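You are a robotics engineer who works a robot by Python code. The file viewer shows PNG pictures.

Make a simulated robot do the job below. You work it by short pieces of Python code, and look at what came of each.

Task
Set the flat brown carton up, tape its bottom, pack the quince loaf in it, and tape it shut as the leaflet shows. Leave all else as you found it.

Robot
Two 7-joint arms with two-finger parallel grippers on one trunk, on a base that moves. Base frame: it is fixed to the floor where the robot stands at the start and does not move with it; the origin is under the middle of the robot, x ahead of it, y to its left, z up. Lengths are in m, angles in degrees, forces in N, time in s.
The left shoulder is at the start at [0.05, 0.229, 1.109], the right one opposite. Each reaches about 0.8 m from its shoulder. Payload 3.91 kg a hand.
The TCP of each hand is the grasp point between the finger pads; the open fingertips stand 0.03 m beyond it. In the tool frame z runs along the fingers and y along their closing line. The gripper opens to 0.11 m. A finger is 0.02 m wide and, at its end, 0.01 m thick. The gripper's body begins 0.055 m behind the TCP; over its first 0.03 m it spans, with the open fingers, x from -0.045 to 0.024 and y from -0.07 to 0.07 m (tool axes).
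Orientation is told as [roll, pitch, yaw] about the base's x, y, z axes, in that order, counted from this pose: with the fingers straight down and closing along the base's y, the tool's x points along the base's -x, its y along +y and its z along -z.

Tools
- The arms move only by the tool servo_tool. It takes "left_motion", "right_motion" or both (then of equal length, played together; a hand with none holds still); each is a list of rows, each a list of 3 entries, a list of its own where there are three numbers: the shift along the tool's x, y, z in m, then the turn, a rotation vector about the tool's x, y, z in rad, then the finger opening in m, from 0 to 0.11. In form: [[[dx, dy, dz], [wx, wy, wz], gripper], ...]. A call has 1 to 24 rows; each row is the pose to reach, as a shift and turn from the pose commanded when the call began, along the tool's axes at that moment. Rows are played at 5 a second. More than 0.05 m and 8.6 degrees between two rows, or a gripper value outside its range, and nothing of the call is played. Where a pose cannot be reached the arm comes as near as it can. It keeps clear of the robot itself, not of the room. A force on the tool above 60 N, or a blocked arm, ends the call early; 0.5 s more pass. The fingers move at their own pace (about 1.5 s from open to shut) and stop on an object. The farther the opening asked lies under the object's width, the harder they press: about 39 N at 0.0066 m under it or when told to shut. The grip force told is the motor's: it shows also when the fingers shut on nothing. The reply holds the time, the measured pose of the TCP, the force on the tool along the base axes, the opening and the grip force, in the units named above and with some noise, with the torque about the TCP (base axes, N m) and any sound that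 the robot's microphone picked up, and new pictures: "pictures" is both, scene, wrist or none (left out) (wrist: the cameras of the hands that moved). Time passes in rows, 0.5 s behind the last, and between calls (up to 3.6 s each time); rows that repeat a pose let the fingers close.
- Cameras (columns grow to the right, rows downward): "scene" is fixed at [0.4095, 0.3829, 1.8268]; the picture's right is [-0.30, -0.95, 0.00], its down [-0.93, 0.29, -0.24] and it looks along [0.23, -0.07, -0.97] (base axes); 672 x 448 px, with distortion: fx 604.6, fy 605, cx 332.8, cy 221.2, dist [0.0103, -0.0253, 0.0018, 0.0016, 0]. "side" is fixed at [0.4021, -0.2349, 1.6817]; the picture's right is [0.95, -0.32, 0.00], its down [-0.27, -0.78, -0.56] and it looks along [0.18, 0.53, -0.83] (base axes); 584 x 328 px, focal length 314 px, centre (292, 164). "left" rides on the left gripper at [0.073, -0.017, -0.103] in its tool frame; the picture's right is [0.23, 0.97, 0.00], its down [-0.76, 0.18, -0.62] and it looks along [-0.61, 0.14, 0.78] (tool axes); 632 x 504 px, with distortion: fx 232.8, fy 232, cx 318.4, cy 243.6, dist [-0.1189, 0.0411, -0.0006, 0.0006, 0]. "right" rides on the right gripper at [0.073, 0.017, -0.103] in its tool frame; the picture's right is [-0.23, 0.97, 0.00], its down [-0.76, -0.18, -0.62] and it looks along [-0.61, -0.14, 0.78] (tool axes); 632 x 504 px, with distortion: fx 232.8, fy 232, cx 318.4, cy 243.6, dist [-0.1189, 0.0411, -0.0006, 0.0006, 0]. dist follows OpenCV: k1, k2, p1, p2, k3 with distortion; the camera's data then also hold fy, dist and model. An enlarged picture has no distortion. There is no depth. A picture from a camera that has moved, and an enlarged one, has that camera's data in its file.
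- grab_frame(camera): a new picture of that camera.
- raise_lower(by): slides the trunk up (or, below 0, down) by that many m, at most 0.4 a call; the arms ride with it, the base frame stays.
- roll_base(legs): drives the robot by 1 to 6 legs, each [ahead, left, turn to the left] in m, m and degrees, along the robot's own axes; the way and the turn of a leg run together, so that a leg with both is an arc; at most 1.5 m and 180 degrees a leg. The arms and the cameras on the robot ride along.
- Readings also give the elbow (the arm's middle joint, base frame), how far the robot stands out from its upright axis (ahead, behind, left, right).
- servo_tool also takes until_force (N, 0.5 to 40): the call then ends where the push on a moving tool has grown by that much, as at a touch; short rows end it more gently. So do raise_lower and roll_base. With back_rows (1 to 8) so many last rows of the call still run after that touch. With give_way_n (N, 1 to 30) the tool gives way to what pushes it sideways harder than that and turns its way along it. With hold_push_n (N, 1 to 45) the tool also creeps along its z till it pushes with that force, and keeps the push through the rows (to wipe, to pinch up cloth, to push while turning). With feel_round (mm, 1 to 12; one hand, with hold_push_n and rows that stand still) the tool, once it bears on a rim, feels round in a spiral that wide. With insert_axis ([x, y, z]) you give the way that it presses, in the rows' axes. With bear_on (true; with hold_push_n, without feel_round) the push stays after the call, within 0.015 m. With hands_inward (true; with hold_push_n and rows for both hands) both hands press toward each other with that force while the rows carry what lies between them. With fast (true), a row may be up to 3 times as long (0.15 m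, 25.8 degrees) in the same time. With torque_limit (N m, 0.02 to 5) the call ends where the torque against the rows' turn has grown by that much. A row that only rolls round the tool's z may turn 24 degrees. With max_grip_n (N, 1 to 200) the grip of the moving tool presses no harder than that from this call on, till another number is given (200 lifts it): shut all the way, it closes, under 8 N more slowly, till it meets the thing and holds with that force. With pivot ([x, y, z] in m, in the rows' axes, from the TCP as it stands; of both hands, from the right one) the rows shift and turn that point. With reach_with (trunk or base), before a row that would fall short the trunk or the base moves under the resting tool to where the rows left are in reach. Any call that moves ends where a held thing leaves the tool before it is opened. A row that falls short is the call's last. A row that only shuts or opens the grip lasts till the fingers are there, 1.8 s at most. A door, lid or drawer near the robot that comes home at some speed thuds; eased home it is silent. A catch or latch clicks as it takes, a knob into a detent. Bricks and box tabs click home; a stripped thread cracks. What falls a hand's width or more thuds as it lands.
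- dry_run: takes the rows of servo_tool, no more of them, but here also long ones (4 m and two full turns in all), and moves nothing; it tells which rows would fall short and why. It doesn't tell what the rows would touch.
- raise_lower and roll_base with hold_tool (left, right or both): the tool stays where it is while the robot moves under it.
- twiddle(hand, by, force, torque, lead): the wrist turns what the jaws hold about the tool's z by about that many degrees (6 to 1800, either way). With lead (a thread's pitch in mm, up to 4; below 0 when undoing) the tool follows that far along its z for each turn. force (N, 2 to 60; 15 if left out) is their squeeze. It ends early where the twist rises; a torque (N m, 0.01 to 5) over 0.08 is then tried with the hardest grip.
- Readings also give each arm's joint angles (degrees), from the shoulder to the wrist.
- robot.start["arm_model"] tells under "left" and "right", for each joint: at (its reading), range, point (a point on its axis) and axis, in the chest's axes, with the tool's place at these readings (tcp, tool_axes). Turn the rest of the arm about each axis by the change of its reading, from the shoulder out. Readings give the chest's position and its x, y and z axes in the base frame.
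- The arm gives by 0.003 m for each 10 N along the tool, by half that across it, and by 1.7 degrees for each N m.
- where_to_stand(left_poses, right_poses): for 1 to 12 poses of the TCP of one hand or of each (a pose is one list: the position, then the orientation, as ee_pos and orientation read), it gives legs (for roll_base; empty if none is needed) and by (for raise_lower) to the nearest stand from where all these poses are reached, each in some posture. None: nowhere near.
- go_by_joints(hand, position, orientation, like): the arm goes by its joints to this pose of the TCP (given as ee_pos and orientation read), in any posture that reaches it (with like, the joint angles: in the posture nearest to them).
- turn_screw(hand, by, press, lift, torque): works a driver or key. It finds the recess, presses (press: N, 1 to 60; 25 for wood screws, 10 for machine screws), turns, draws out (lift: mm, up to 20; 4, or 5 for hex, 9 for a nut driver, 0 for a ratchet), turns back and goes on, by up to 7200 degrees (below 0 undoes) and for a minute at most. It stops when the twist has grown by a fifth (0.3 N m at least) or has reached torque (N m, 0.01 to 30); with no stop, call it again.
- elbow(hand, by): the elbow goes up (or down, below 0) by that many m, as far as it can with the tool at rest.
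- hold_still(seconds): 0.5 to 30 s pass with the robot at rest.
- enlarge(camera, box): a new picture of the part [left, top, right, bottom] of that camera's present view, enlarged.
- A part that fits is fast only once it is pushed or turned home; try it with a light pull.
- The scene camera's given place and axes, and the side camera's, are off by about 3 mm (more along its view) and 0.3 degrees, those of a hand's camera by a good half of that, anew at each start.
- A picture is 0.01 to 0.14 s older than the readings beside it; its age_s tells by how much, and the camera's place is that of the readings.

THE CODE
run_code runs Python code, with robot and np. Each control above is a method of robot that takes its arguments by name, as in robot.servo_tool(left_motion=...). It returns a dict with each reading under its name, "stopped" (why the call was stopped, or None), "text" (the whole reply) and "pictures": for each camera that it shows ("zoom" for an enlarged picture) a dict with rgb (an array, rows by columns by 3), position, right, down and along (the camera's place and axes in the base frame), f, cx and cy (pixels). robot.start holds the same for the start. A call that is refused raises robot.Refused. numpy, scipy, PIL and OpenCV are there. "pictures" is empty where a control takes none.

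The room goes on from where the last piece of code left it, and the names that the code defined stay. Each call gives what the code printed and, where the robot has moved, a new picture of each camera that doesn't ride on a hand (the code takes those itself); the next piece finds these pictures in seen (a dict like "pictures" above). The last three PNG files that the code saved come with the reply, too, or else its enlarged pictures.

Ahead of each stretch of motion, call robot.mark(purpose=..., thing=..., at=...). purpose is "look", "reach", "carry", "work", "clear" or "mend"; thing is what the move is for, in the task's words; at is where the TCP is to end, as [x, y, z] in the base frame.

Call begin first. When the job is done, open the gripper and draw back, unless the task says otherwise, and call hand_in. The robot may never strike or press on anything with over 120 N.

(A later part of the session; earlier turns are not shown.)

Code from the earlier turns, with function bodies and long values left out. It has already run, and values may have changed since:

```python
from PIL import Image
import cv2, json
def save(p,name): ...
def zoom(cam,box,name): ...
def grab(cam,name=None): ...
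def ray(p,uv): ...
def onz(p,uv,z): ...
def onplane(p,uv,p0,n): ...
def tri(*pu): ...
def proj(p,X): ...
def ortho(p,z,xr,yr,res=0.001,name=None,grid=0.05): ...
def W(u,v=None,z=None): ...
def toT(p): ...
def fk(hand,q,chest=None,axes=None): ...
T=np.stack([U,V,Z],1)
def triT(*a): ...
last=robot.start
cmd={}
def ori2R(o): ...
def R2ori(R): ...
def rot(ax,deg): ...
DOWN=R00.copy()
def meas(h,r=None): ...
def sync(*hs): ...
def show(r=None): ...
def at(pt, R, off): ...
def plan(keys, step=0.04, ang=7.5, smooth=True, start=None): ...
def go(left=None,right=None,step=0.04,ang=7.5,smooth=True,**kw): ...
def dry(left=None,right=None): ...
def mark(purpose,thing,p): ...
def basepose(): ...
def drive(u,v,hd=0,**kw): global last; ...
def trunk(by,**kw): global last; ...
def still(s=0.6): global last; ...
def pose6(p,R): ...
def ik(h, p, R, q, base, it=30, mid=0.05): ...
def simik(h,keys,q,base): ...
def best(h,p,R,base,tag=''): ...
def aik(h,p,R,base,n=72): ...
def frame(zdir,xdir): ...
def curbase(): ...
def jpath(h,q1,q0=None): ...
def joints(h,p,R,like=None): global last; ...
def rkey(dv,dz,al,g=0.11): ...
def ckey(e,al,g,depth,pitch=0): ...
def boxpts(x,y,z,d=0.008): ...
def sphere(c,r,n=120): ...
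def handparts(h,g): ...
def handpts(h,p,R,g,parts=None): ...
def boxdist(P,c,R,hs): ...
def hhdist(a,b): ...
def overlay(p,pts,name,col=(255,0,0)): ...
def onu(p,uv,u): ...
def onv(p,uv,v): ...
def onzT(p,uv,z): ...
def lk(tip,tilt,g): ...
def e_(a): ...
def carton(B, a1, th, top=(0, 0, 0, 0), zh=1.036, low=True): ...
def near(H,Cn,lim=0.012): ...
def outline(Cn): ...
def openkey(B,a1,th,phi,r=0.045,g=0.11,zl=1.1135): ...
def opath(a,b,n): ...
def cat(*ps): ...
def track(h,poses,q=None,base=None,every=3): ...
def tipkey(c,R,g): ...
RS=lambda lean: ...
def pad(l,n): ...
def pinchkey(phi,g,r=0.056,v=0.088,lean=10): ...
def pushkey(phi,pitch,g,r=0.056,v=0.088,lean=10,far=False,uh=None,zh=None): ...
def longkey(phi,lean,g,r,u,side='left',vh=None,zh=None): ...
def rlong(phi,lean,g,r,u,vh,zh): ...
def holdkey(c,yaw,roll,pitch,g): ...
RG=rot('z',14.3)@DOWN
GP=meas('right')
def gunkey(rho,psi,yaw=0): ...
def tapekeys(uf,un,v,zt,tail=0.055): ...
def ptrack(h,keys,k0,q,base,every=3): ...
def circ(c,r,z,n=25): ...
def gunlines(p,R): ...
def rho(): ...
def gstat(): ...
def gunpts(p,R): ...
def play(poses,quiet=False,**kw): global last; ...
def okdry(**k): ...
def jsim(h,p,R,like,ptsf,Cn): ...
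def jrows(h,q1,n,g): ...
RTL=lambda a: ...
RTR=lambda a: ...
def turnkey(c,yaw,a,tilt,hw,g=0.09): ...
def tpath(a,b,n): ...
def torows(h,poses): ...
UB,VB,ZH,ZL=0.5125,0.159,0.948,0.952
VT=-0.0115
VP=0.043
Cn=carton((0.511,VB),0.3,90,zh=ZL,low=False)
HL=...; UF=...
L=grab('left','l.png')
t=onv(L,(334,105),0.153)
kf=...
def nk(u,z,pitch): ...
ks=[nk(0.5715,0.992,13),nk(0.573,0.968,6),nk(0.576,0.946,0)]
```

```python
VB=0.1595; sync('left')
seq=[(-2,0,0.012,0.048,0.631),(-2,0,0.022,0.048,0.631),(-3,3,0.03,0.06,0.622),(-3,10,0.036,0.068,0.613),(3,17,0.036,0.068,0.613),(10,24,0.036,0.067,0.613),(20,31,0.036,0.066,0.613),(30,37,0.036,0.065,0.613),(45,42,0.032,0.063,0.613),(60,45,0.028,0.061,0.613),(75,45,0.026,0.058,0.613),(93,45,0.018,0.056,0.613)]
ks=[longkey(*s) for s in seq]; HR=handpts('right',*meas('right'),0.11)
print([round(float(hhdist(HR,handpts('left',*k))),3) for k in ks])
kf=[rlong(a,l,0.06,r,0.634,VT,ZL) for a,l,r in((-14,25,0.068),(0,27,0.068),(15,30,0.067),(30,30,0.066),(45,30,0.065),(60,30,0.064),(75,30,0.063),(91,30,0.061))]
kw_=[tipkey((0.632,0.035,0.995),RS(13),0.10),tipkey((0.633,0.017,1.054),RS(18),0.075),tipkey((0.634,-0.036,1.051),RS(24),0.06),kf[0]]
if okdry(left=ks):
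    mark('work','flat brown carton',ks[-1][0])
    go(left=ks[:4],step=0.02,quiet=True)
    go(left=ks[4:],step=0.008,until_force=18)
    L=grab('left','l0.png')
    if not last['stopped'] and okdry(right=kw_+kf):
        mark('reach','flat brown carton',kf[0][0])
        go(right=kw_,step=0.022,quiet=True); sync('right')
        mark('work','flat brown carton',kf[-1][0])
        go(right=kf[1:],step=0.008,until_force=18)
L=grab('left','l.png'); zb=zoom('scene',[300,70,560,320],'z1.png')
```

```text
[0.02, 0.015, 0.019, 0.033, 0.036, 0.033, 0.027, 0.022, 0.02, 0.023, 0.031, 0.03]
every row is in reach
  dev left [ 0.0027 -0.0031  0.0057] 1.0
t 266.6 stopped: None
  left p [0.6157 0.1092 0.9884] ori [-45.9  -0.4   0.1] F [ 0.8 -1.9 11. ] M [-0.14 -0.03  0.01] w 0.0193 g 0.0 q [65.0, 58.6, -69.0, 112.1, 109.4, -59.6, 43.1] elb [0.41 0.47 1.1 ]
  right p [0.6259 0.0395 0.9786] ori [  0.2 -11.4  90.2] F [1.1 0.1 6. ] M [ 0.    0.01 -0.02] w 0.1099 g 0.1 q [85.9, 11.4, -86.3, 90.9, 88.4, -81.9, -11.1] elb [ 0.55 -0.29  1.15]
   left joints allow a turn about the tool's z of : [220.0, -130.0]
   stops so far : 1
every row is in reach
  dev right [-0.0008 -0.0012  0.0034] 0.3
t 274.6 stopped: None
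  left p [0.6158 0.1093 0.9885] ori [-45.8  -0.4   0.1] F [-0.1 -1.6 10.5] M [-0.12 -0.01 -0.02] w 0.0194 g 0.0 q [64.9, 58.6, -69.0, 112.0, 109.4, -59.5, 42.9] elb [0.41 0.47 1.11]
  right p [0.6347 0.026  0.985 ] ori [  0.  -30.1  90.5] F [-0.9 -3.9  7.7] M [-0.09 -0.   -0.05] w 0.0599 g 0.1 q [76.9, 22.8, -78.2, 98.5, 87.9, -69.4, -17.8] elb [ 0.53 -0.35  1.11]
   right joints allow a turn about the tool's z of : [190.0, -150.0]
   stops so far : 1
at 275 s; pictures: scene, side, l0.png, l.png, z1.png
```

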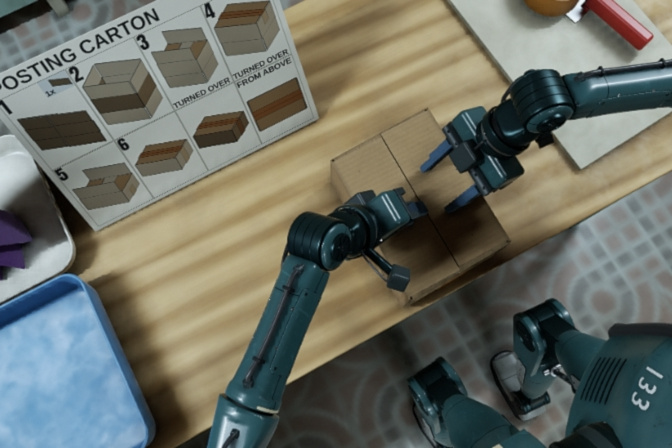

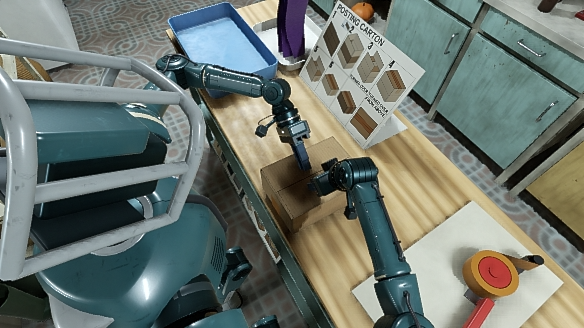

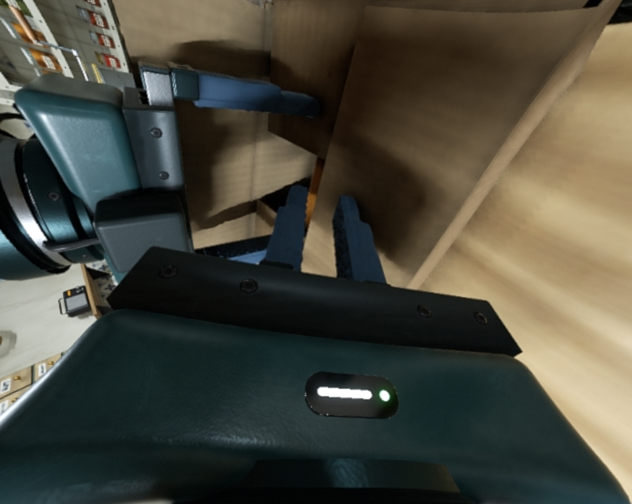

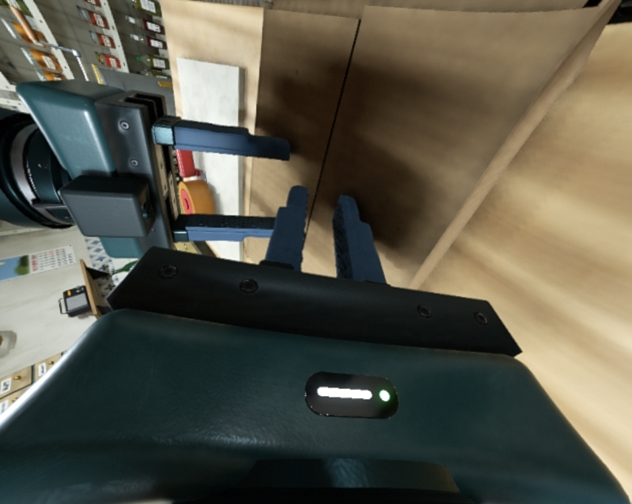

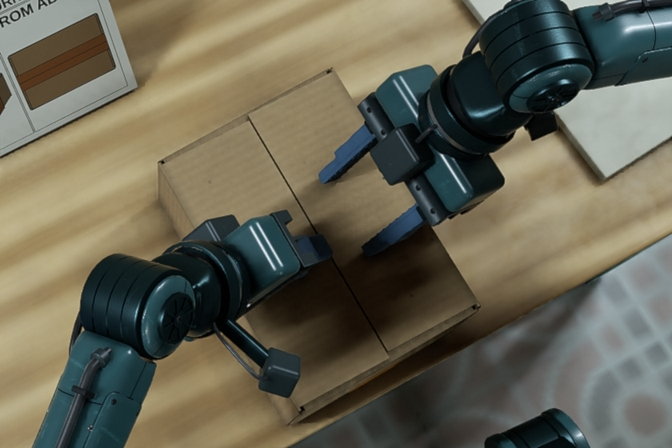

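```python
print([onzT(zb,uv,0.952) for uv in ((249,117),(388,354))],[onzT(zb,uv,0.949) for uv in ((159,162),(331,67),(480,306),(299,410))])
kl=[holdkey((0.603,0.103,0.950),-22,33,12,0.035),holdkey((0.603,0.104,0.949),-42,17,24,0.06),holdkey((0.603,0.104,0.947),-50,6,30,0.07),holdkey((0.603,0.104,0.9455),-50,0,30,0.07)]
HR=handpts('right',*meas('right'),0.06); print([round(float(hhdist(HR,handpts('left',*k))),3) for k in kl])
if okdry(left=kl):
    mark('work','flat brown carton',kl[-1][0])
    go(left=kl,step=0.006,ang=4)
    L=grab('left','l0.png')
    sync('right'); pr,Rr=cmd['right']
    kr=[(pr+[0,-0.03,0.04],RS(25),0.06),((0.72,-0.2,1.03),rot('z',50)@rot('v',-10)@DOWN,0.055),(GP[0]+[-0.008,0.002,0.065],RG,0.05)]
    if toT(last['left_ft_force'])[2]>8 and okdry(right=kr):
        mark('reach','tape gun',GP[0])
        go(right=kr)
        R_=grab('right','r.png'); L=grab('left','l.png')
```

```text
[array([0.748 , 0.0707, 0.952 ]), array([0.5144, 0.0712, 0.952 ])] [array([0.7492, 0.1579, 0.949 ]), array([ 0.756 , -0.0161,  0.949 ]), array([ 0.5132, -0.0174,  0.949 ]), array([0.509 , 0.1575, 0.949 ])]
[0.016, 0.016, 0.035, 0.038]
every row is in reach
  dev left [ 0.0004 -0.0009  0.0091] 0.9
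t 278.7 stopped: None
  left p [0.5687 0.0823 0.9856] ori [  0.2 -30.9 -50.2] F [-1.5 -0.6 16.1] M [-0.28  0.17 -0.11] w 0.0696 g 0.1 q [71.9, 53.1, -76.5, 135.6, 65.4, -70.3, 32.5] elb [0.44 0.45 1.12]
  right p [0.6347 0.0263 0.9849] ori [ -0.  -30.2  90.5] F [ 1.1 -4.7  6.9] M [-0.11 -0.01 -0.01] w 0.0599 g 0.0 q [76.9, 22.8, -78.2, 98.4, 87.9, -69.4, -17.9] elb [ 0.53 -0.35  1.11]
   left joints allow a turn about the tool's z of : [210.0, -170.0]
   stops so far : 1
every row is in reach
  dev right [-0.0046  0.0001 -0.0037] 0.5
t 282.0 stopped: None
  left p [0.5688 0.0824 0.9855] ori [  0.1 -30.7 -50.1] F [-2.4 -1.8 15.8] M [-0.11 -0.04  0.13] w 0.0696 g 0.0 q [72.2, 53.0, -76.4, 135.5, 66.0, -70.6, 32.5] elb [0.44 0.45 1.11]
  right p [ 0.792  -0.4022  0.9624] ori [ 0.   0.3 13.9] F [-0.1  0.8  0.5] M [ 0.01 -0.   -0.02] w 0.0509 g 0.1 q [85.3, 40.2, -83.9, 49.9, 85.3, -90.4, -4.4] elb [ 0.49 -0.43  1.15]
   right joints allow a turn about the tool's z of : [170.0, -160.0]
   stops so far : 1
at 282 s; pictures: scene, side, l0.png, r.png, l.png
```

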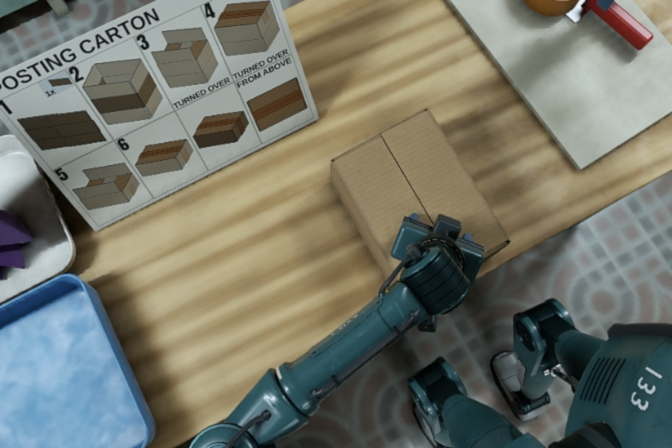

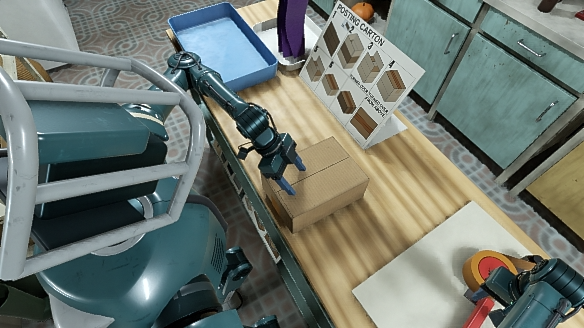

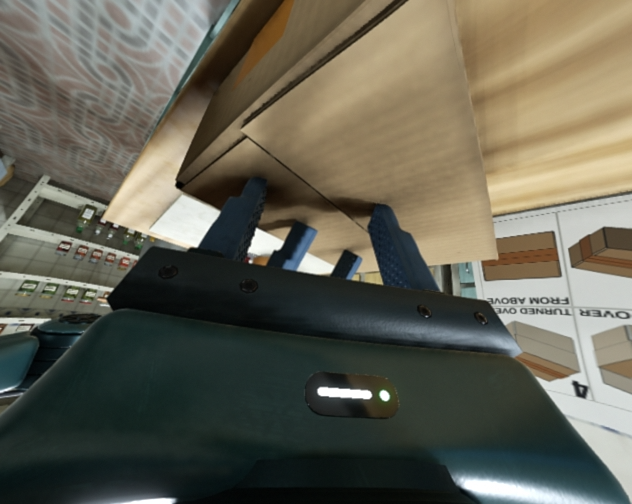

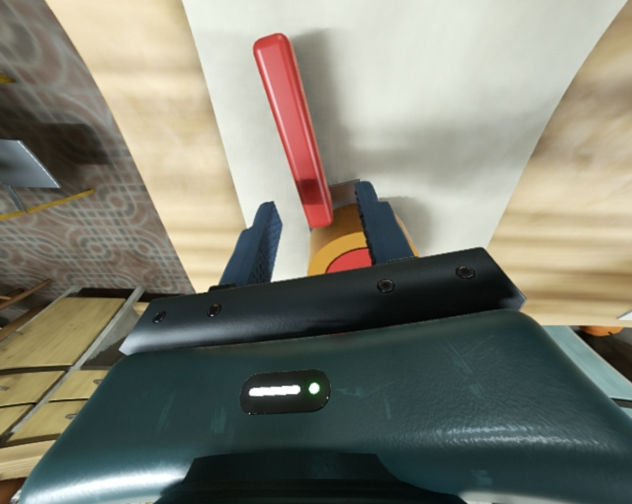

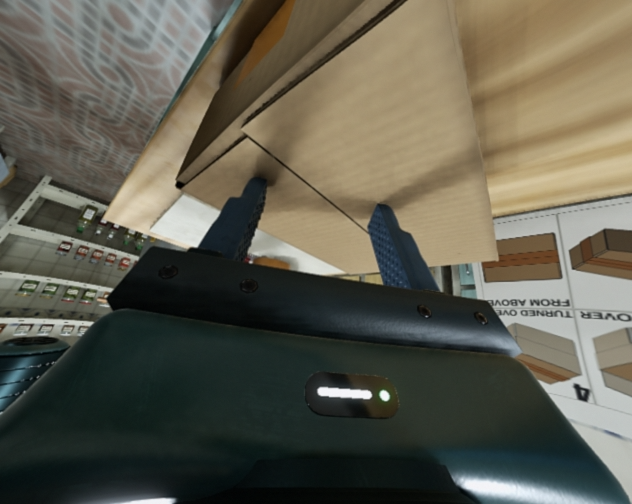

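```python
print(onzT(R_,(269,40),0.905),onzT(R_,(320,226),0.905))
sync('right')
go(right=[(GP[0]+[-0.002,0,0.025],RG,0.047),(GP[0],RG,0.045)],step=0.015,quiet=True)
go(right=[(GP[0],RG,0.0),(GP[0],RG,0.0)],max_grip_n=200)
GP2=meas('right'); R_=grab('right','r0.png')
VS=0.0705
kr=[(GP[0]+[-0.01,0,0.05],RG,0),((0.77,-0.33,1.04),rot('z',8)@rot('u',35)@DOWN@rot('z',30),0),((0.785,-0.2,1.095),rot('u',70)@DOWN@rot('z',70),0),gunkey((0.783,-0.07,0.905),1),gunkey((0.783,VS,0.898),2)]
P_=plan({'right':kr},step=[0.015,0.03,0.03,0.03,0.025],ang=6)
Cn=carton((0.511,0.156),0.,92,(90,90,90,90),zh=0.951,low=False)
print([(round(float(gunpts(p,R)['gun'][:,2].min()),3),near(gunpts(p,R),Cn,0.008)) for p,R,g in P_['right']])
if 0.02<last['right_width']<0.024 and okdry(right=kr):
    mark('carry','tape gun',kr[-1][0])
    play(P_); gstat()
    R_=grab('right','r.png')
    zb=zoom('scene',[310,40,470,160],'z1.png'); overlay(zb,gunlines(*meas('right')),'z1.png',(0,255,0))
    za=zoom('side',[320,110,410,200],'z2.png'); overlay(za,gunlines(*meas('right')),'z2.png',(0,255,0))
```

```text
[ 0.7043 -0.4294  0.905 ] [ 0.8262 -0.3998  0.905 ]
  dev right [-0.002   0.0003 -0.001 ] 0.1
t 284.3 stopped: None
  left p [0.5689 0.0823 0.9855] ori [  0.1 -30.7 -50.1] F [-1.5 -0.7 16. ] M [-0.12  0.    0.13] w 0.0696 g 0.0 q [72.2, 53.0, -76.4, 135.5, 66.0, -70.6, 32.5] elb [0.44 0.45 1.11]
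  right p [ 0.8027 -0.404   0.9001] ori [-0.  -0.1 14.4] F [0.4 0.1 0.2] M [-0.04  0.04  0.04] w 0.022 g 38.9 q [79.3, 35.3, -83.1, 40.5, 83.9, -83.8, -9.5] elb [ 0.51 -0.41  1.13]
   left_mean force : [-2.03, -1.57, 15.75]
   right_mean force : [0.13, -0.04, -0.19]
   right joints allow a turn about the tool's z of : [180.0, -160.0]
   stops so far : 1
[(0.877, {}), (0.89, {}), (0.902, {}), (0.914, {}), (0.92, {}), (0.925, {}), (0.929, {}), (0.932, {}), (0.935, {}), (0.936, {}), (0.937, {}), (0.936, {}), (0.935, {}), (0.929, {}), (0.924, {}), (0.919, {}), (0.915, {}), (0.911, {}), (0.908, {}), (0.905, {}), (0.902, {}), (0.898, {}), (0.894, {}), (0.891, {}), (0.889, {}), (0.888, {}), (0.89, {}), (0.893, {}), (0.892, {}), (0.891, {}), (0.89, {}), (0.889, {}), (0.888, {}), (0.886, {})]
every row is in reach
t 292.5 stopped: None
  left p [0.5689 0.0824 0.9855] ori [ -0.  -30.7 -50.1] F [-2.5 -0.8 15. ] M [-0.07 -0.01  0.07] w 0.0698 g 0.0 q [73.2, 53.1, -77.6, 135.5, 66.1, -70.0, 32.7] elb [0.44 0.44 1.12]
  right p [0.8107 0.0635 1.0852] ori [89.  87.9 -0.9] F [ 0.1  0.7 -3.5] M [-0.03  0.07 -0.03] w 0.022 g 39.5 q [69.5, 4.3, -54.0, 41.0, 138.3, -62.0, 93.4] elb [ 0.54 -0.26  1.07]
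   right joints allow a turn about the tool's z of : [80.0, -270.0]
   stops so far : 1
rho [0.7836 0.0698 0.8961] psi 2.1 Fnet [0.1 0.7 0.4] M [-0.03  0.07 -0.03] w 0.022 | left F [-2.5 -0.8 15. ]  []
at 292 s; pictures: scene, side, r.png, z1.png, z2.png
```

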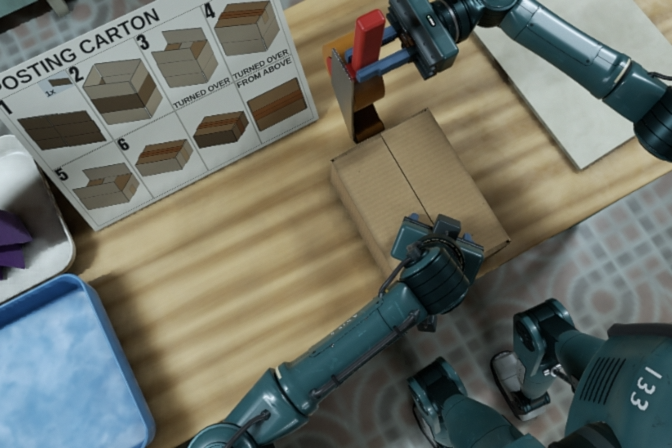

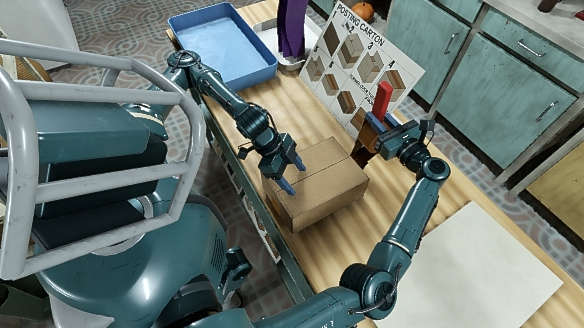

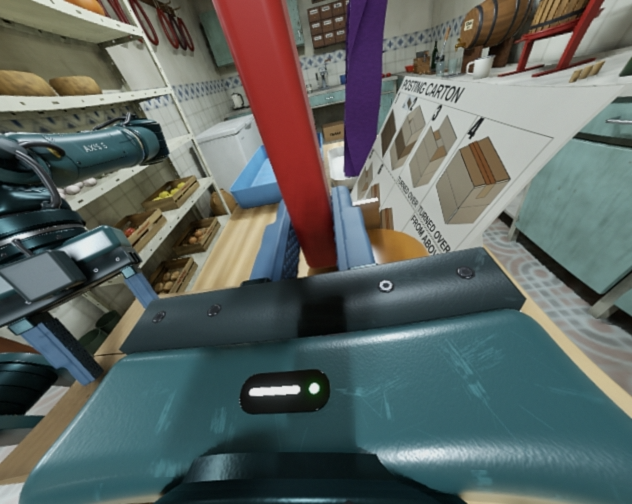

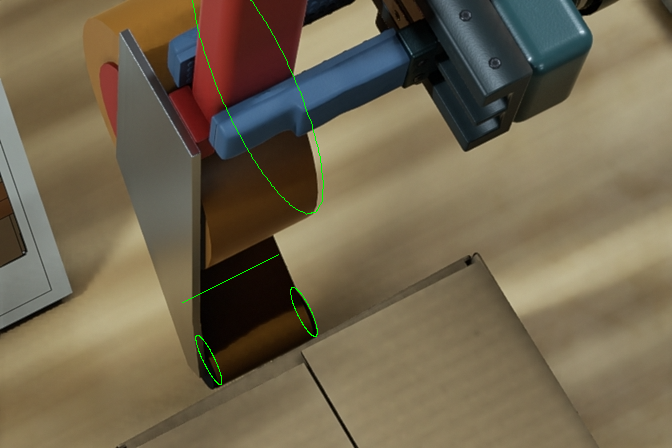

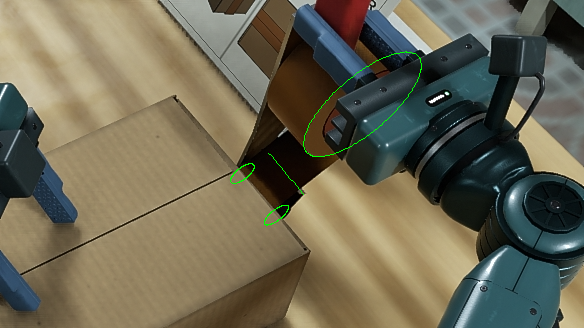

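```python
ROL=np.array([-0.1895,-0.034,0.007]); sync('right')
print(onzT(zb,(302,356),0.952),onzT(zb,(356,446),0.952),onzT(zb,(122,443),0.949),onzT(zb,(468,256),0.949))
def Fn(): return toT(last['right_ft_force'])-[0,0,-3.9]
VS=0.071; uw=0.763
k=gunkey((uw,VS,0.897),2,1); mark('work','tape gun',k[0])
go(right=[k],step=0.003,quiet=True); gstat()
f=(Fn()[0]+(0.08-toT(last['right_ft_torque'])[1])/0.188)/2
du=np.clip((5.2-f)*0.0016,-0.002,0.007); print(f,du)
if abs(du)>0.0008:
    uw-=du; go(right=[gunkey((uw,VS,0.897),2,1)],step=0.002,quiet=True); gstat()
```

```text
[0.7482 0.0715 0.952 ] [0.7034 0.0712 0.952 ] [0.7506 0.1547 0.949 ] [ 0.7555 -0.0127  0.949 ]
  dev right [0.0003 0.0006 0.0032] 1.1
rho [0.7669 0.0714 0.8997] psi 3.1 Fnet [2.7 0.  0.2] M [-0.05 -0.51  0.03] w 0.022 | left F [-3.  -1.  16.7]  []
2.939020995115097 0.003617566407815845
  heard: rip
  dev right [0.0032 0.0006 0.0026] 1.7
rho [0.7682 0.0717 0.8989] psi 3.7 Fnet [5.2 0.2 0. ] M [-0.07 -0.81  0.03] w 0.022 | left F [-3.8 -2.5 16.3]  [('heard', 'rip')]
at 295 s; pictures: scene, side
```

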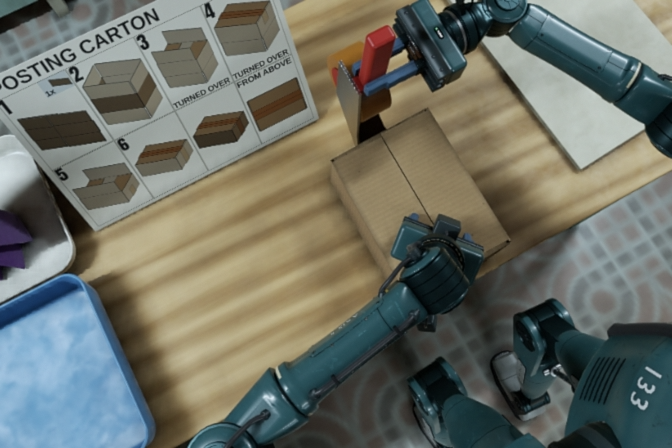

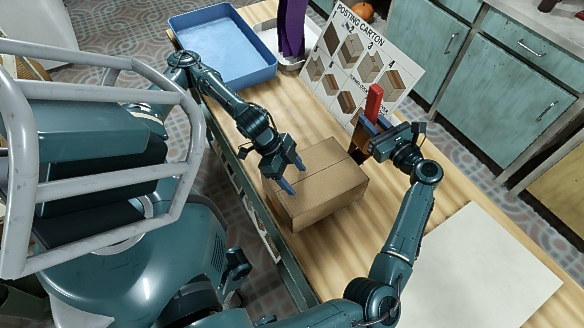

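```python
ks=[gunkey((uw-0.0005,VS,0.944),2,1)]+[gunkey((0.749+(uw-0.749)*np.cos(a),VS,0.946+0.013*np.sin(a)),2+a*3,1-a/1.57) for a in np.radians([22,45,67,90])]+[gunkey((0.732,VS,0.959),10)]
mark('work','tape gun',gunkey((0.655,VS,0.959),18)[0])
go(right=ks,step=0.005,quiet=True); gstat()
zt=0.959+np.clip((Fn()[2]-9)/2200,-0.003,0.002); print(zt)
go(right=[gunkey((0.728,VS,zt),10.5),gunkey((0.655,VS,zt),17)],step=0.008,quiet=True); gstat()
za=zoom('side',[280,100,410,210],'z2.png'); zb=zoom('scene',[310,70,490,230],'z1.png')
```

```text
heard: snap, rip, rip, rip
  dev right [-0.0009  0.0005  0.006 ] 0.2
rho [0.7311 0.0719 0.965 ] psi 10.0 Fnet [0.3 0.4 7.2] M [ 0.01 -0.03  0.01] w 0.022 | left F [-1.3 -0.5 15. ]  [('heard', 'snap, rip, rip, rip')]
0.9581818181818181
  heard: rip, rip
  dev right [-0.0019  0.0004  0.0062] 0.6
rho [0.6548 0.0721 0.9646] psi 17.5 Fnet [ 0.8 -0.2  9.6] M [ 0.09 -0.3  -0.01] w 0.022 | left F [-1.4 -1.  15.6]  [('heard', 'rip, rip')]
at 303 s; pictures: scene, side, z2.png, z1.png
```

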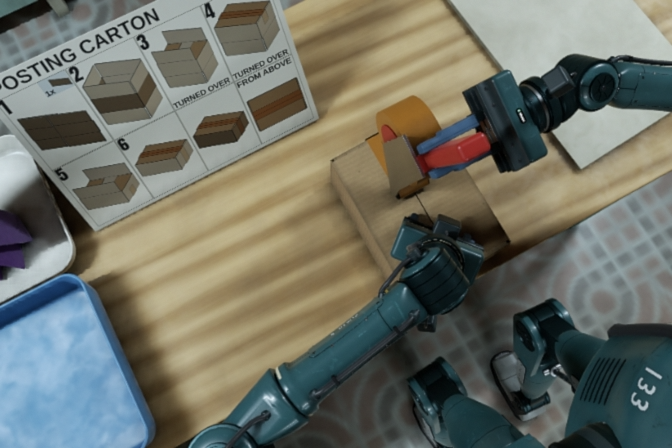

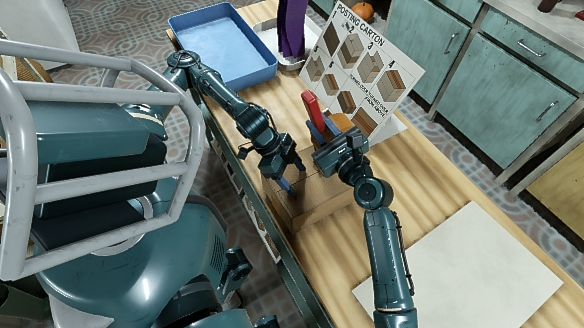

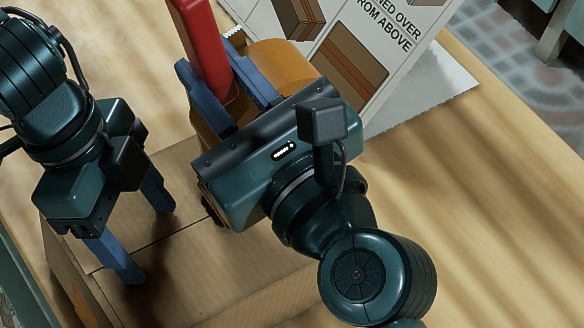

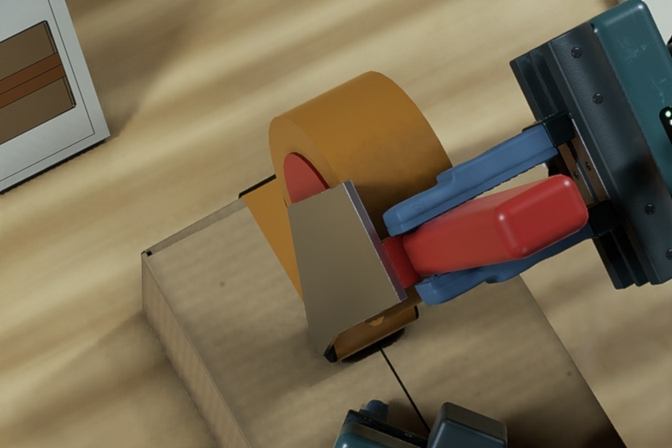

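```python
kl=[holdkey((0.603,0.108,0.970),-50,0,30,0.07),holdkey((0.635,0.146,0.98),-72,0,38,0.085),holdkey((0.68,0.150,0.970),-90,0,45,0.10)]
HG=gunpts(*meas('right')); print([round(float(hhdist(HG,handpts('left',*k))),3) for k in kl])
mark('reach','flat brown carton',kl[-1][0])
go(left=kl,step=0.015,quiet=True); gstat()
drive(0.05,-0.014,0,hold_tool='both'); gstat(); sync()
kl=holdkey((0.68,0.149,0.941),-90,0,45,0.10)
mark('work','tape gun',gunkey((0.52,VS,0.958),24)[0])
r0=rho(); print(r0)
go(left=[kl],right=[gunkey((r0[0]-0.002,VS,0.9585),18)],step=0.006,quiet=True); gstat()
zb=zoom('scene',[300,70,560,320],'z1.png')
```

```text
[0.023, 0.029, 0.034]
  dev left [ 0.0022  0.0004 -0.0003] 0.3
rho [0.655  0.0728 0.9651] psi 17.4 Fnet [ 1.3  0.6 10.2] M [ 0.01 -0.24 -0.01] w 0.022 | left F [ 0.2 -0.6 -0.3]  []
base [ 0.0535 -0.0138 -0.3   ]
rho [0.6558 0.0738 0.9655] psi 17.0 Fnet [-1.  -0.   9.2] M [-0.03  0.06 -0.03] w 0.022 | left F [ 0.4 -0.3 -0.2]  []
[0.6558 0.0738 0.9655]
  dev left [0.0001 0.0002 0.0123] 1.0
  dev right [-0.0014  0.0013  0.0051] 0.9
rho [0.6547 0.0741 0.964 ] psi 18.7 Fnet [ 0.8 -0.  11.7] M [ 0.1  -0.26  0.03] w 0.022 | left F [-0.6 -0.5 19.5]  []
at 311 s; pictures: scene, side, z1.png
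```

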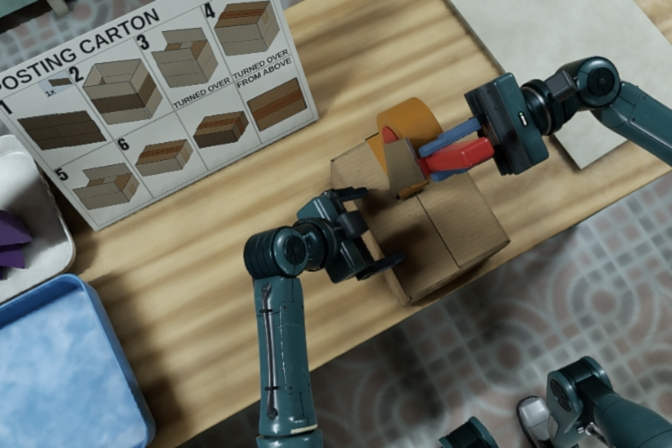

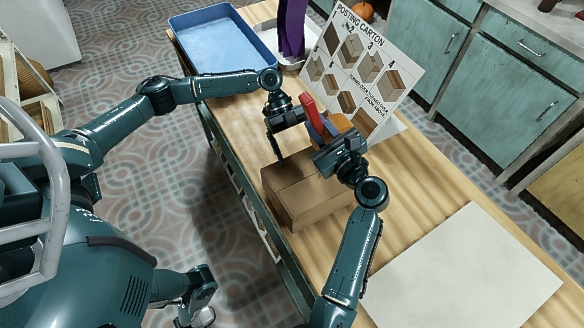

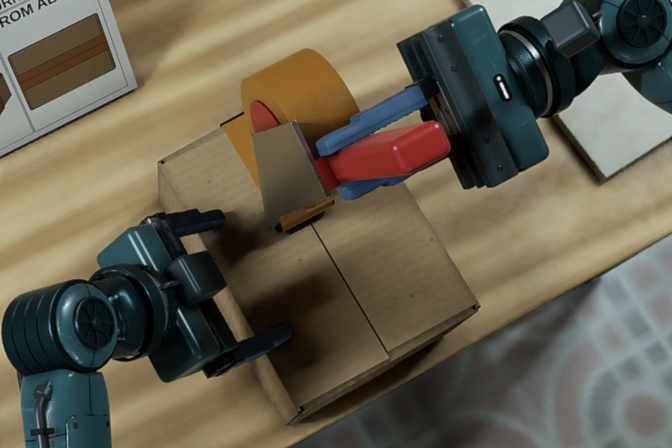

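```python
VS=0.069
k1=[gunkey((0.60,VS,0.9587),21),gunkey((0.523,VS,0.958),24)]
k2=[gunkey((0.516-0.012*np.sin(np.radians(a)),VS,0.947+0.011*np.cos(np.radians(a))+0.003*a/90),ps,a/90) for a,ps in((0,26),(20,34),(40,46),(60,58),(80,70))]+[gunkey((0.504,VS,0.945),76,1)]
k3=[gunkey((0.504,VS,0.897),76,1)]
k4=[gunkey((0.503,VS,0.896),62,1),gunkey((0.502,VS,0.895),50,1),gunkey((0.501,VS,0.894),40,1)]
if okdry(right=k1+k2+k3+k4):
    go(right=k1,step=0.008,quiet=True); gstat()
    zb=zoom('scene',[300,70,580,350],'z0.png')
    if Fn()[2]>5:
        go(right=k2,step=0.012,ang=4,quiet=True); gstat(); show()
za=zoom('side',[210,100,390,260],'z2.png'); zb=zoom('scene',[300,70,580,350],'z1.png')
```

```text
every row is in reach
  heard: rip, rip, rip, rip
  dev right [-0.0031 -0.0001  0.0052] 1.5
rho [0.5244 0.0706 0.9644] psi 25.4 Fnet [ 0.9  0.4 10.2] M [-0.03 -0.52  0.02] w 0.022 | left F [-0.2  0.2 18. ]  [('heard', 'rip, rip, rip, rip')]
  heard: rip
  dev right [-0.0046  0.0009 -0.0009] 1.5
rho [0.4973 0.0704 0.9395] psi 74.5 Fnet [-5.4  0.3 -0.1] M [0.   0.67 0.2 ] w 0.022 | left F [ 0.   0.2 18.9]  [('heard', 'rip')]
t 319.6 stopped: None
  left p [0.625  0.1634 0.9816] ori [  0.1 -46.1 -90.1] F [ 0.   0.2 18.9] M [-0.29  0.32 -0.02] w 0.0995 g 0.3 q [72.3, 40.6, -68.9, 66.2, 117.2, -75.9, -71.6] elb [0.34 0.4  1.1 ]
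  right p [0.3239 0.0598 1.0229] ori [90.  15.5  1.2] F [-5.4  0.3 -4. ] M [0.   0.67 0.2 ] w 0.022 g 38.8 q [43.2, 38.7, -75.8, 129.8, 94.6, -12.1, 63.4] elb [ 0.28 -0.43  0.99]
   right joints allow a turn about the tool's z of : [170.0, -230.0]
   heard : rip
   stops so far : 1
at 320 s; pictures: scene, side, z0.png, z2.png, z1.png
```

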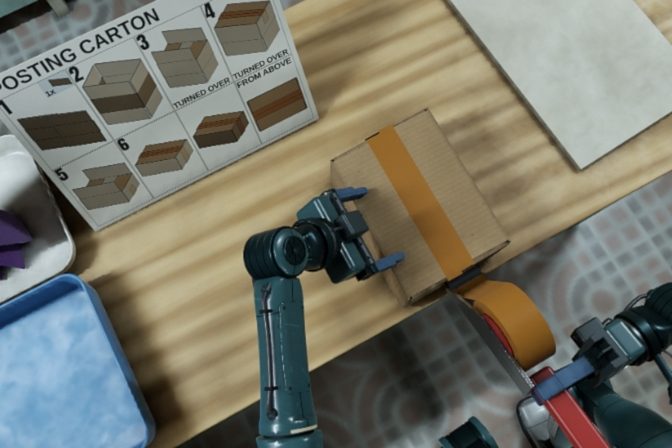

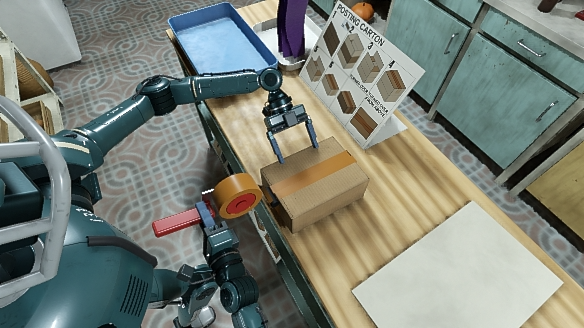

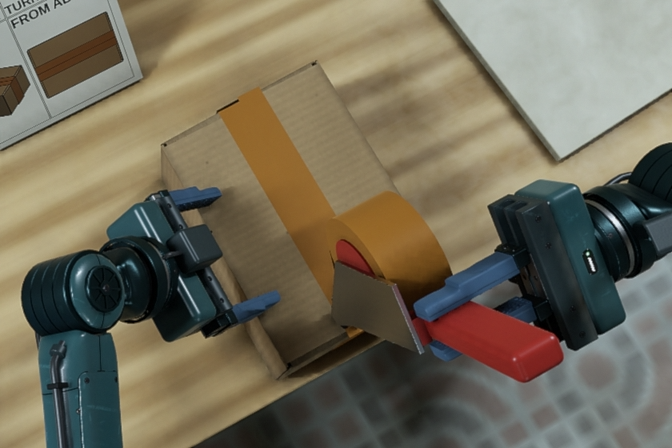

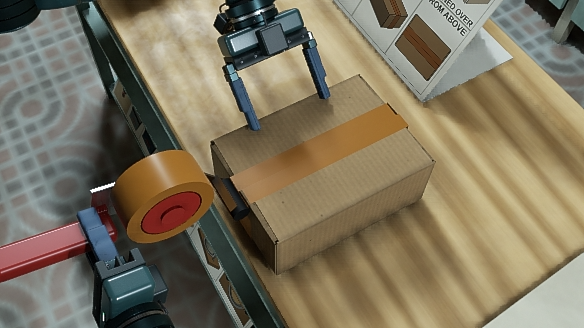

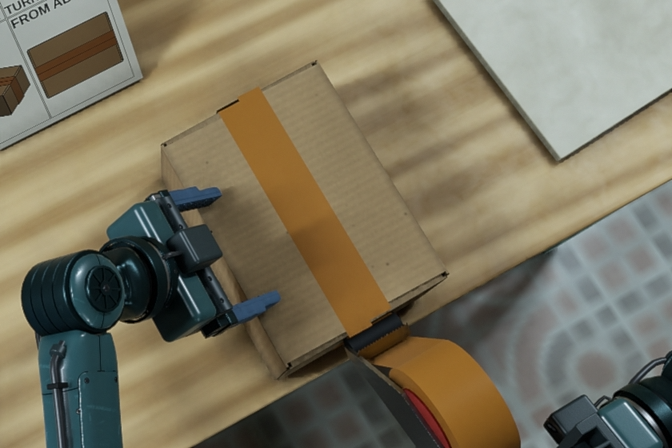

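```python
k3=[gunkey((0.507,VS,0.946),76,1),gunkey((0.507,VS,0.894),76,1)]
k4=[gunkey((0.505,VS,0.893),62,1),gunkey((0.503,VS,0.892),50,1),gunkey((0.501,VS,0.891),40,1)]
mark('work','tape gun',k3[-1][0])
go(right=k3,step=[0.0015,0.005],quiet=True); gstat()
mark('work','tape gun',k4[-1][0])
go(right=k4,step=0.015,ang=4,quiet=True); gstat(); show()
kb=[gunkey((0.474,VS,0.895),44),gunkey((0.46,0.02,0.92),40)]
okdry(right=kb)
```

```text
heard: rip, snap, rip
  dev right [-0.0066  0.0001 -0.001 ] 1.9
rho [0.4977 0.0707 0.8875] psi 74.2 Fnet [-8.2  0.5  0.3] M [-0.07  0.9   0.09] w 0.022 | left F [-0.5  0.4 18.9]  [('heard', 'rip, snap, rip')]
  heard: rip, snap
  dev right [-0.0021 -0.0016  0.0011] 1.2
rho [0.4953 0.0672 0.8901] psi 38.8 Fnet [-3.8 -0.   1.1] M [-0.04  0.67  0.1 ] w 0.022 | left F [ 0.2  0.2 20.1]  [('heard', 'rip, snap')]
t 325.2 stopped: None
  left p [0.6251 0.1634 0.9816] ori [  0.1 -46.1 -90.1] F [ 0.2  0.2 20.1] M [-0.29  0.32  0.  ] w 0.0994 g 0.0 q [72.3, 40.6, -68.9, 66.1, 117.2, -75.9, -71.6] elb [0.34 0.4  1.1 ]
  right p [0.4032 0.0588 1.0591] ori [89.7 51.2  1. ] F [-3.8 -0.  -2.8] M [-0.04  0.67  0.1 ] w 0.022 g 38.6 q [52.4, 35.9, -70.4, 118.4, 121.5, -19.6, 82.9] elb [ 0.32 -0.41  1.02]
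   right joints allow a turn about the tool's z of : [120.0, -260.0]
   heard : rip, snap
   stops so far : 1
every row is in reach
at 325 s; pictures: scene, side
```

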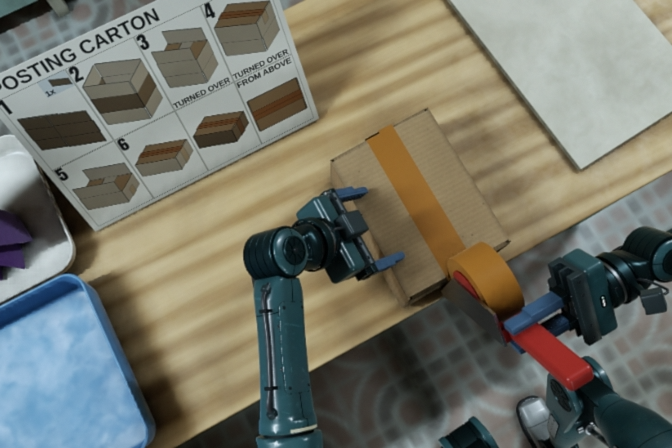

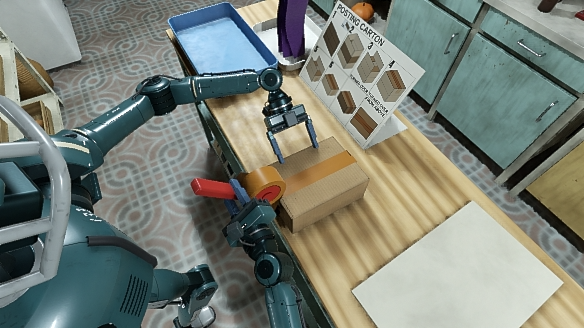

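```python
kb=[gunkey((0.474,VS,0.895),44),gunkey((0.46,0.02,0.925),40),((0.44,-0.11,1.09),rot('u',62)@DOWN@rot('z',40),0),((0.55,-0.26,1.06),rot('z',8)@rot('u',25)@DOWN@rot('z',18),0),((0.64,-0.385,1.0),RG,0)]
Cn=carton((0.511,0.156),0.,92,(90,90,90,90),zh=0.951,low=False)
P_=plan({'right':kb},step=[0.01,0.025,0.035,0.035,0.035],ang=6)
print([(round(float(gunpts(p,R)['gun'][:,2].min()),3),min(near(gunpts(p,R),Cn,1).values())) for p,R,g in P_['right']])
n=len(P_['right'])
PL=plan({'left':[holdkey((0.68,0.158,0.975),-90,0,45,0.10),holdkey((0.68,0.22,1.02),-90,0,40,0.10)]},step=0.012)['left']
P_['left']=pad([(cmd['left'][0],cmd['left'][1],0.10)]*6+PL,n)
if okdry(right=kb):
    mark('carry','tape gun',GP[0])
    play(P_); gstat()
za=zoom('side',[250,130,380,250],'z2.png'); zb=zoom('scene',[390,215,530,320],'z1.png'); zc=zoom('scene',[320,90,450,180],'z3.png')
```

```text
[(0.879, -0.0015), (0.88, -0.0012), (0.881, -0.0015), (0.883, -0.0005), (0.89, -0.0006), (0.906, -0.0001), (0.913, 0.0068), (0.914, 0.0019), (0.916, 0.0088), (0.92, 0.0469), (0.926, 0.0825), (0.933, 0.1135), (0.941, 0.1321), (0.948, 0.1479), (0.955, 0.1611), (0.962, 0.172), (0.968, 0.1808), (0.975, 0.187), (0.981, 0.194), (0.986, 0.2025), (0.987, 0.2104), (0.986, 0.2193), (0.983, 0.2298), (0.978, 0.2423), (0.971, 0.2563), (0.963, 0.2724)]
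every row is in reach
  dev right [-0.0035 -0.0006  0.002 ] 0.3
t 332.6 stopped: None
  left p [0.625  0.2319 1.0499] ori [ -0.2 -40.  -90. ] F [ 0.2 -0.4 -0.9] M [ 0.    0.01 -0.02] w 0.0995 g 0.0 q [82.3, 45.1, -69.7, 63.3, 116.5, -88.0, -70.6] elb [0.34 0.42 1.15]
  right p [ 0.6365 -0.3856  1.002 ] ori [-0.   0.2 14.5] F [-0.8 -0.7 -4.4] M [-0.17  0.28 -0.02] w 0.022 g 39.2 q [88.0, 42.5, -81.0, 57.8, 84.6, -95.8, 0.1] elb [ 0.34 -0.44  1.17]
   left joints allow a turn about the tool's z of : [100.0, -250.0]
   right joints allow a turn about the tool's z of : [170.0, -170.0]
   stops so far : 1
rho [ 0.8285 -0.3711  0.9943] psi 89.8 Fnet [-0.8 -0.7 -0.5] M [-0.17  0.28 -0.02] w 0.022 | left F [ 0.2 -0.4 -0.9]  []
at 333 s; pictures: scene, side, z2.png, z1.png, z3.png
```

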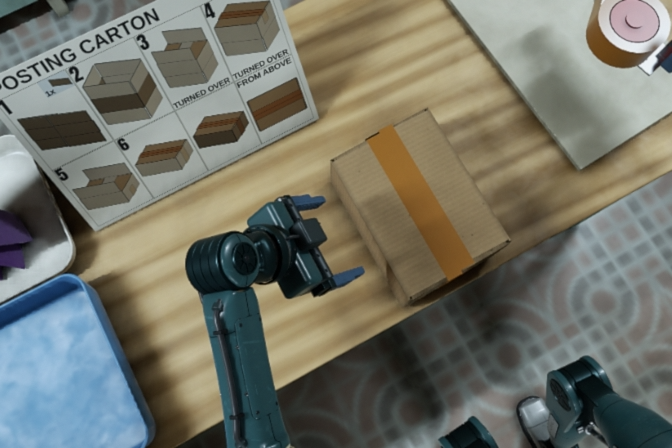

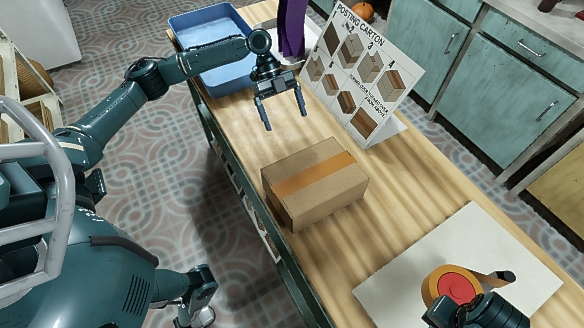

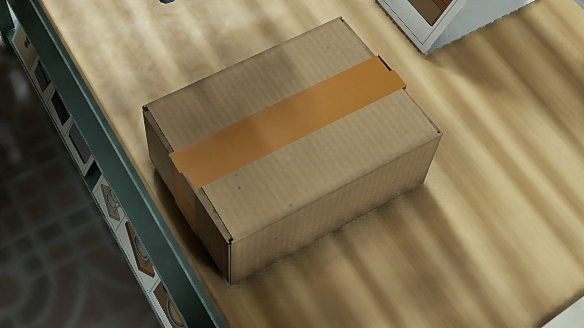

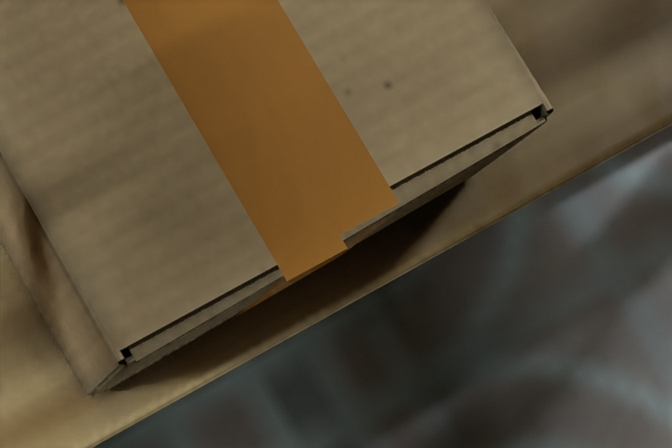

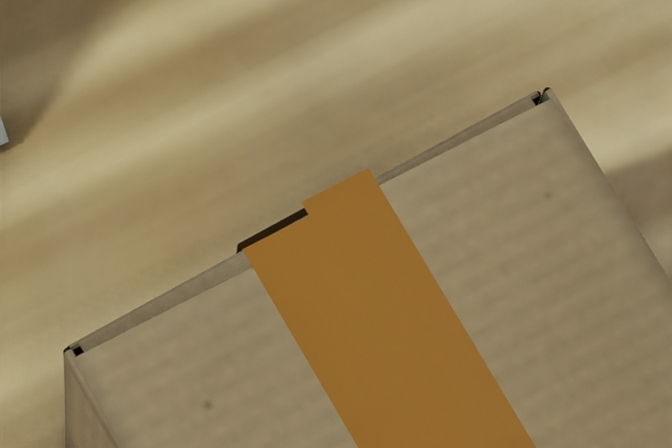

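```python
def wallview(p,u,name,vc=0.071,res=0.0004):
    vs=np.arange(vc+0.1,vc-0.1,-res); zs_=np.arange(0.965,0.838,-res)
    Zz,Vv=np.meshgrid(zs_,vs,indexing='ij'); Pp=np.stack([u-(Vv-vc)*0.028,Vv,Zz],-1).reshape(-1,3)@T.T
    uv=proj(p,Pp).reshape(len(zs_),len(vs),2).astype(np.float32)
    im=cv2.remap(p['rgb'],uv[...,0],uv[...,1],cv2.INTER_CUBIC).astype(float)
    im=np.clip(im*130/im[60:270,60:440].mean(),0,255).astype(np.uint8); Image.fromarray(im).save(name)
za=zoom('side',[252,165,310,238],'z2.png'); wallview(za,0.5105,'w1.png')
mark('carry','tape gun',GP[0])
drive(0.195,-0.02,0); show()
kl=[((0.78,0.16,1.02),rot('z',-145)@rot('v',-8)@DOWN,0.11)]
if not last['stopped'] and okdry(left=kl):
    mark('look','tape on the carton',kl[0][0])
    go(left=kl,step=0.02)
    L=grab('left','l.png')
```

```text
base [ 0.1962 -0.0228  0.2   ]
t 334.4 stopped: None
  left p [0.766  0.2271 1.0508] ori [ -0.2 -39.9 -89.9] F [-0.7  0.  -0.7] M [ 0.01 -0.02  0.01] w 0.0995 g 0.1 q [82.3, 45.1, -69.7, 63.3, 116.5, -88.0, -70.7] elb [0.48 0.41 1.15]
  right p [ 0.7812 -0.3896  1.0013] ori [ 0.   0.2 14.6] F [-0.8  0.3 -3.2] M [-0.12  0.28 -0.03] w 0.022 g 39.4 q [88.0, 42.5, -81.0, 57.8, 84.7, -95.8, 0.1] elb [ 0.49 -0.45  1.16]
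   stops so far : 1
every row is in reach
t 337.1 stopped: None
  left p [0.7806 0.1611 1.0195] ori [   0.    -8.2 -144.7] F [ 0.5 -0.2 -0.2] M [0.02 0.01 0.  ] w 0.1097 g 0.1 q [90.0, 23.9, -81.9, 55.2, 93.0, -99.8, -112.6] elb [0.54 0.31 1.17]
  right p [ 0.7815 -0.3901  1.0012] ori [ 0.   0.2 14.6] F [-0.1  0.4 -5.2] M [-0.13  0.24  0.01] w 0.022 g 39.0 q [87.7, 42.7, -81.0, 57.9, 84.6, -95.4, 0.1] elb [ 0.49 -0.45  1.17]
   left joints allow a turn about the tool's z of : [60.0, -280.0]
   stops so far : 1
at 337 s; pictures: scene, side, z2.png, w1.png, l.png
```

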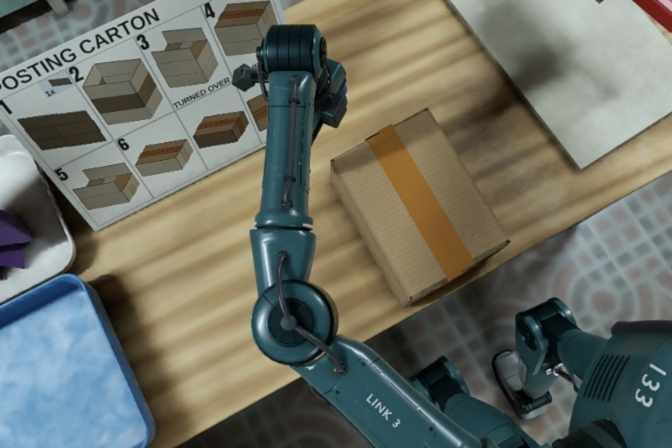

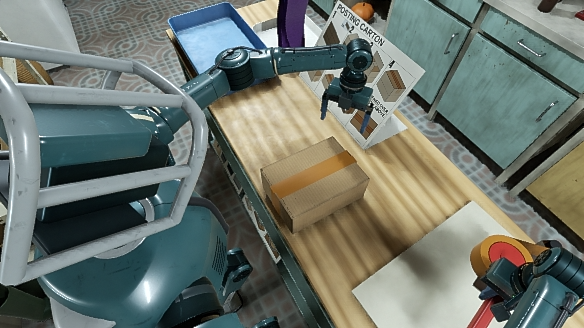

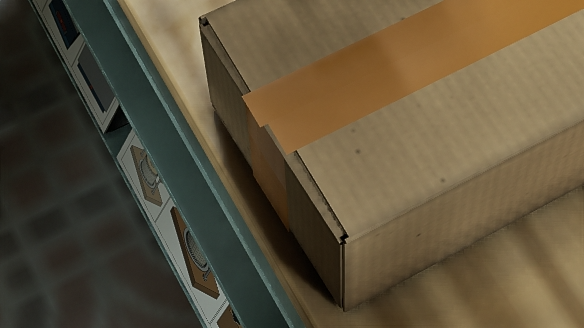

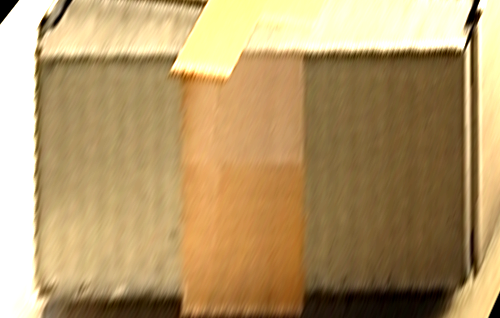

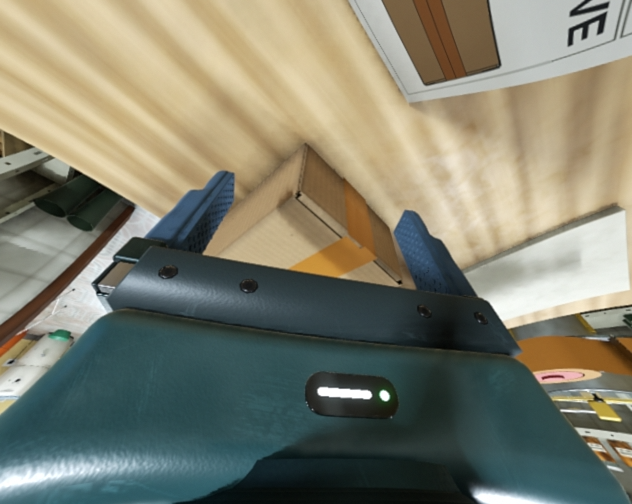

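```python
zl=zoom('left',[270,135,430,295],'z1.png'); wallview(zl,0.7535,'w1.png')
```

```text
at 337 s; pictures: z1.png, w1.png
```

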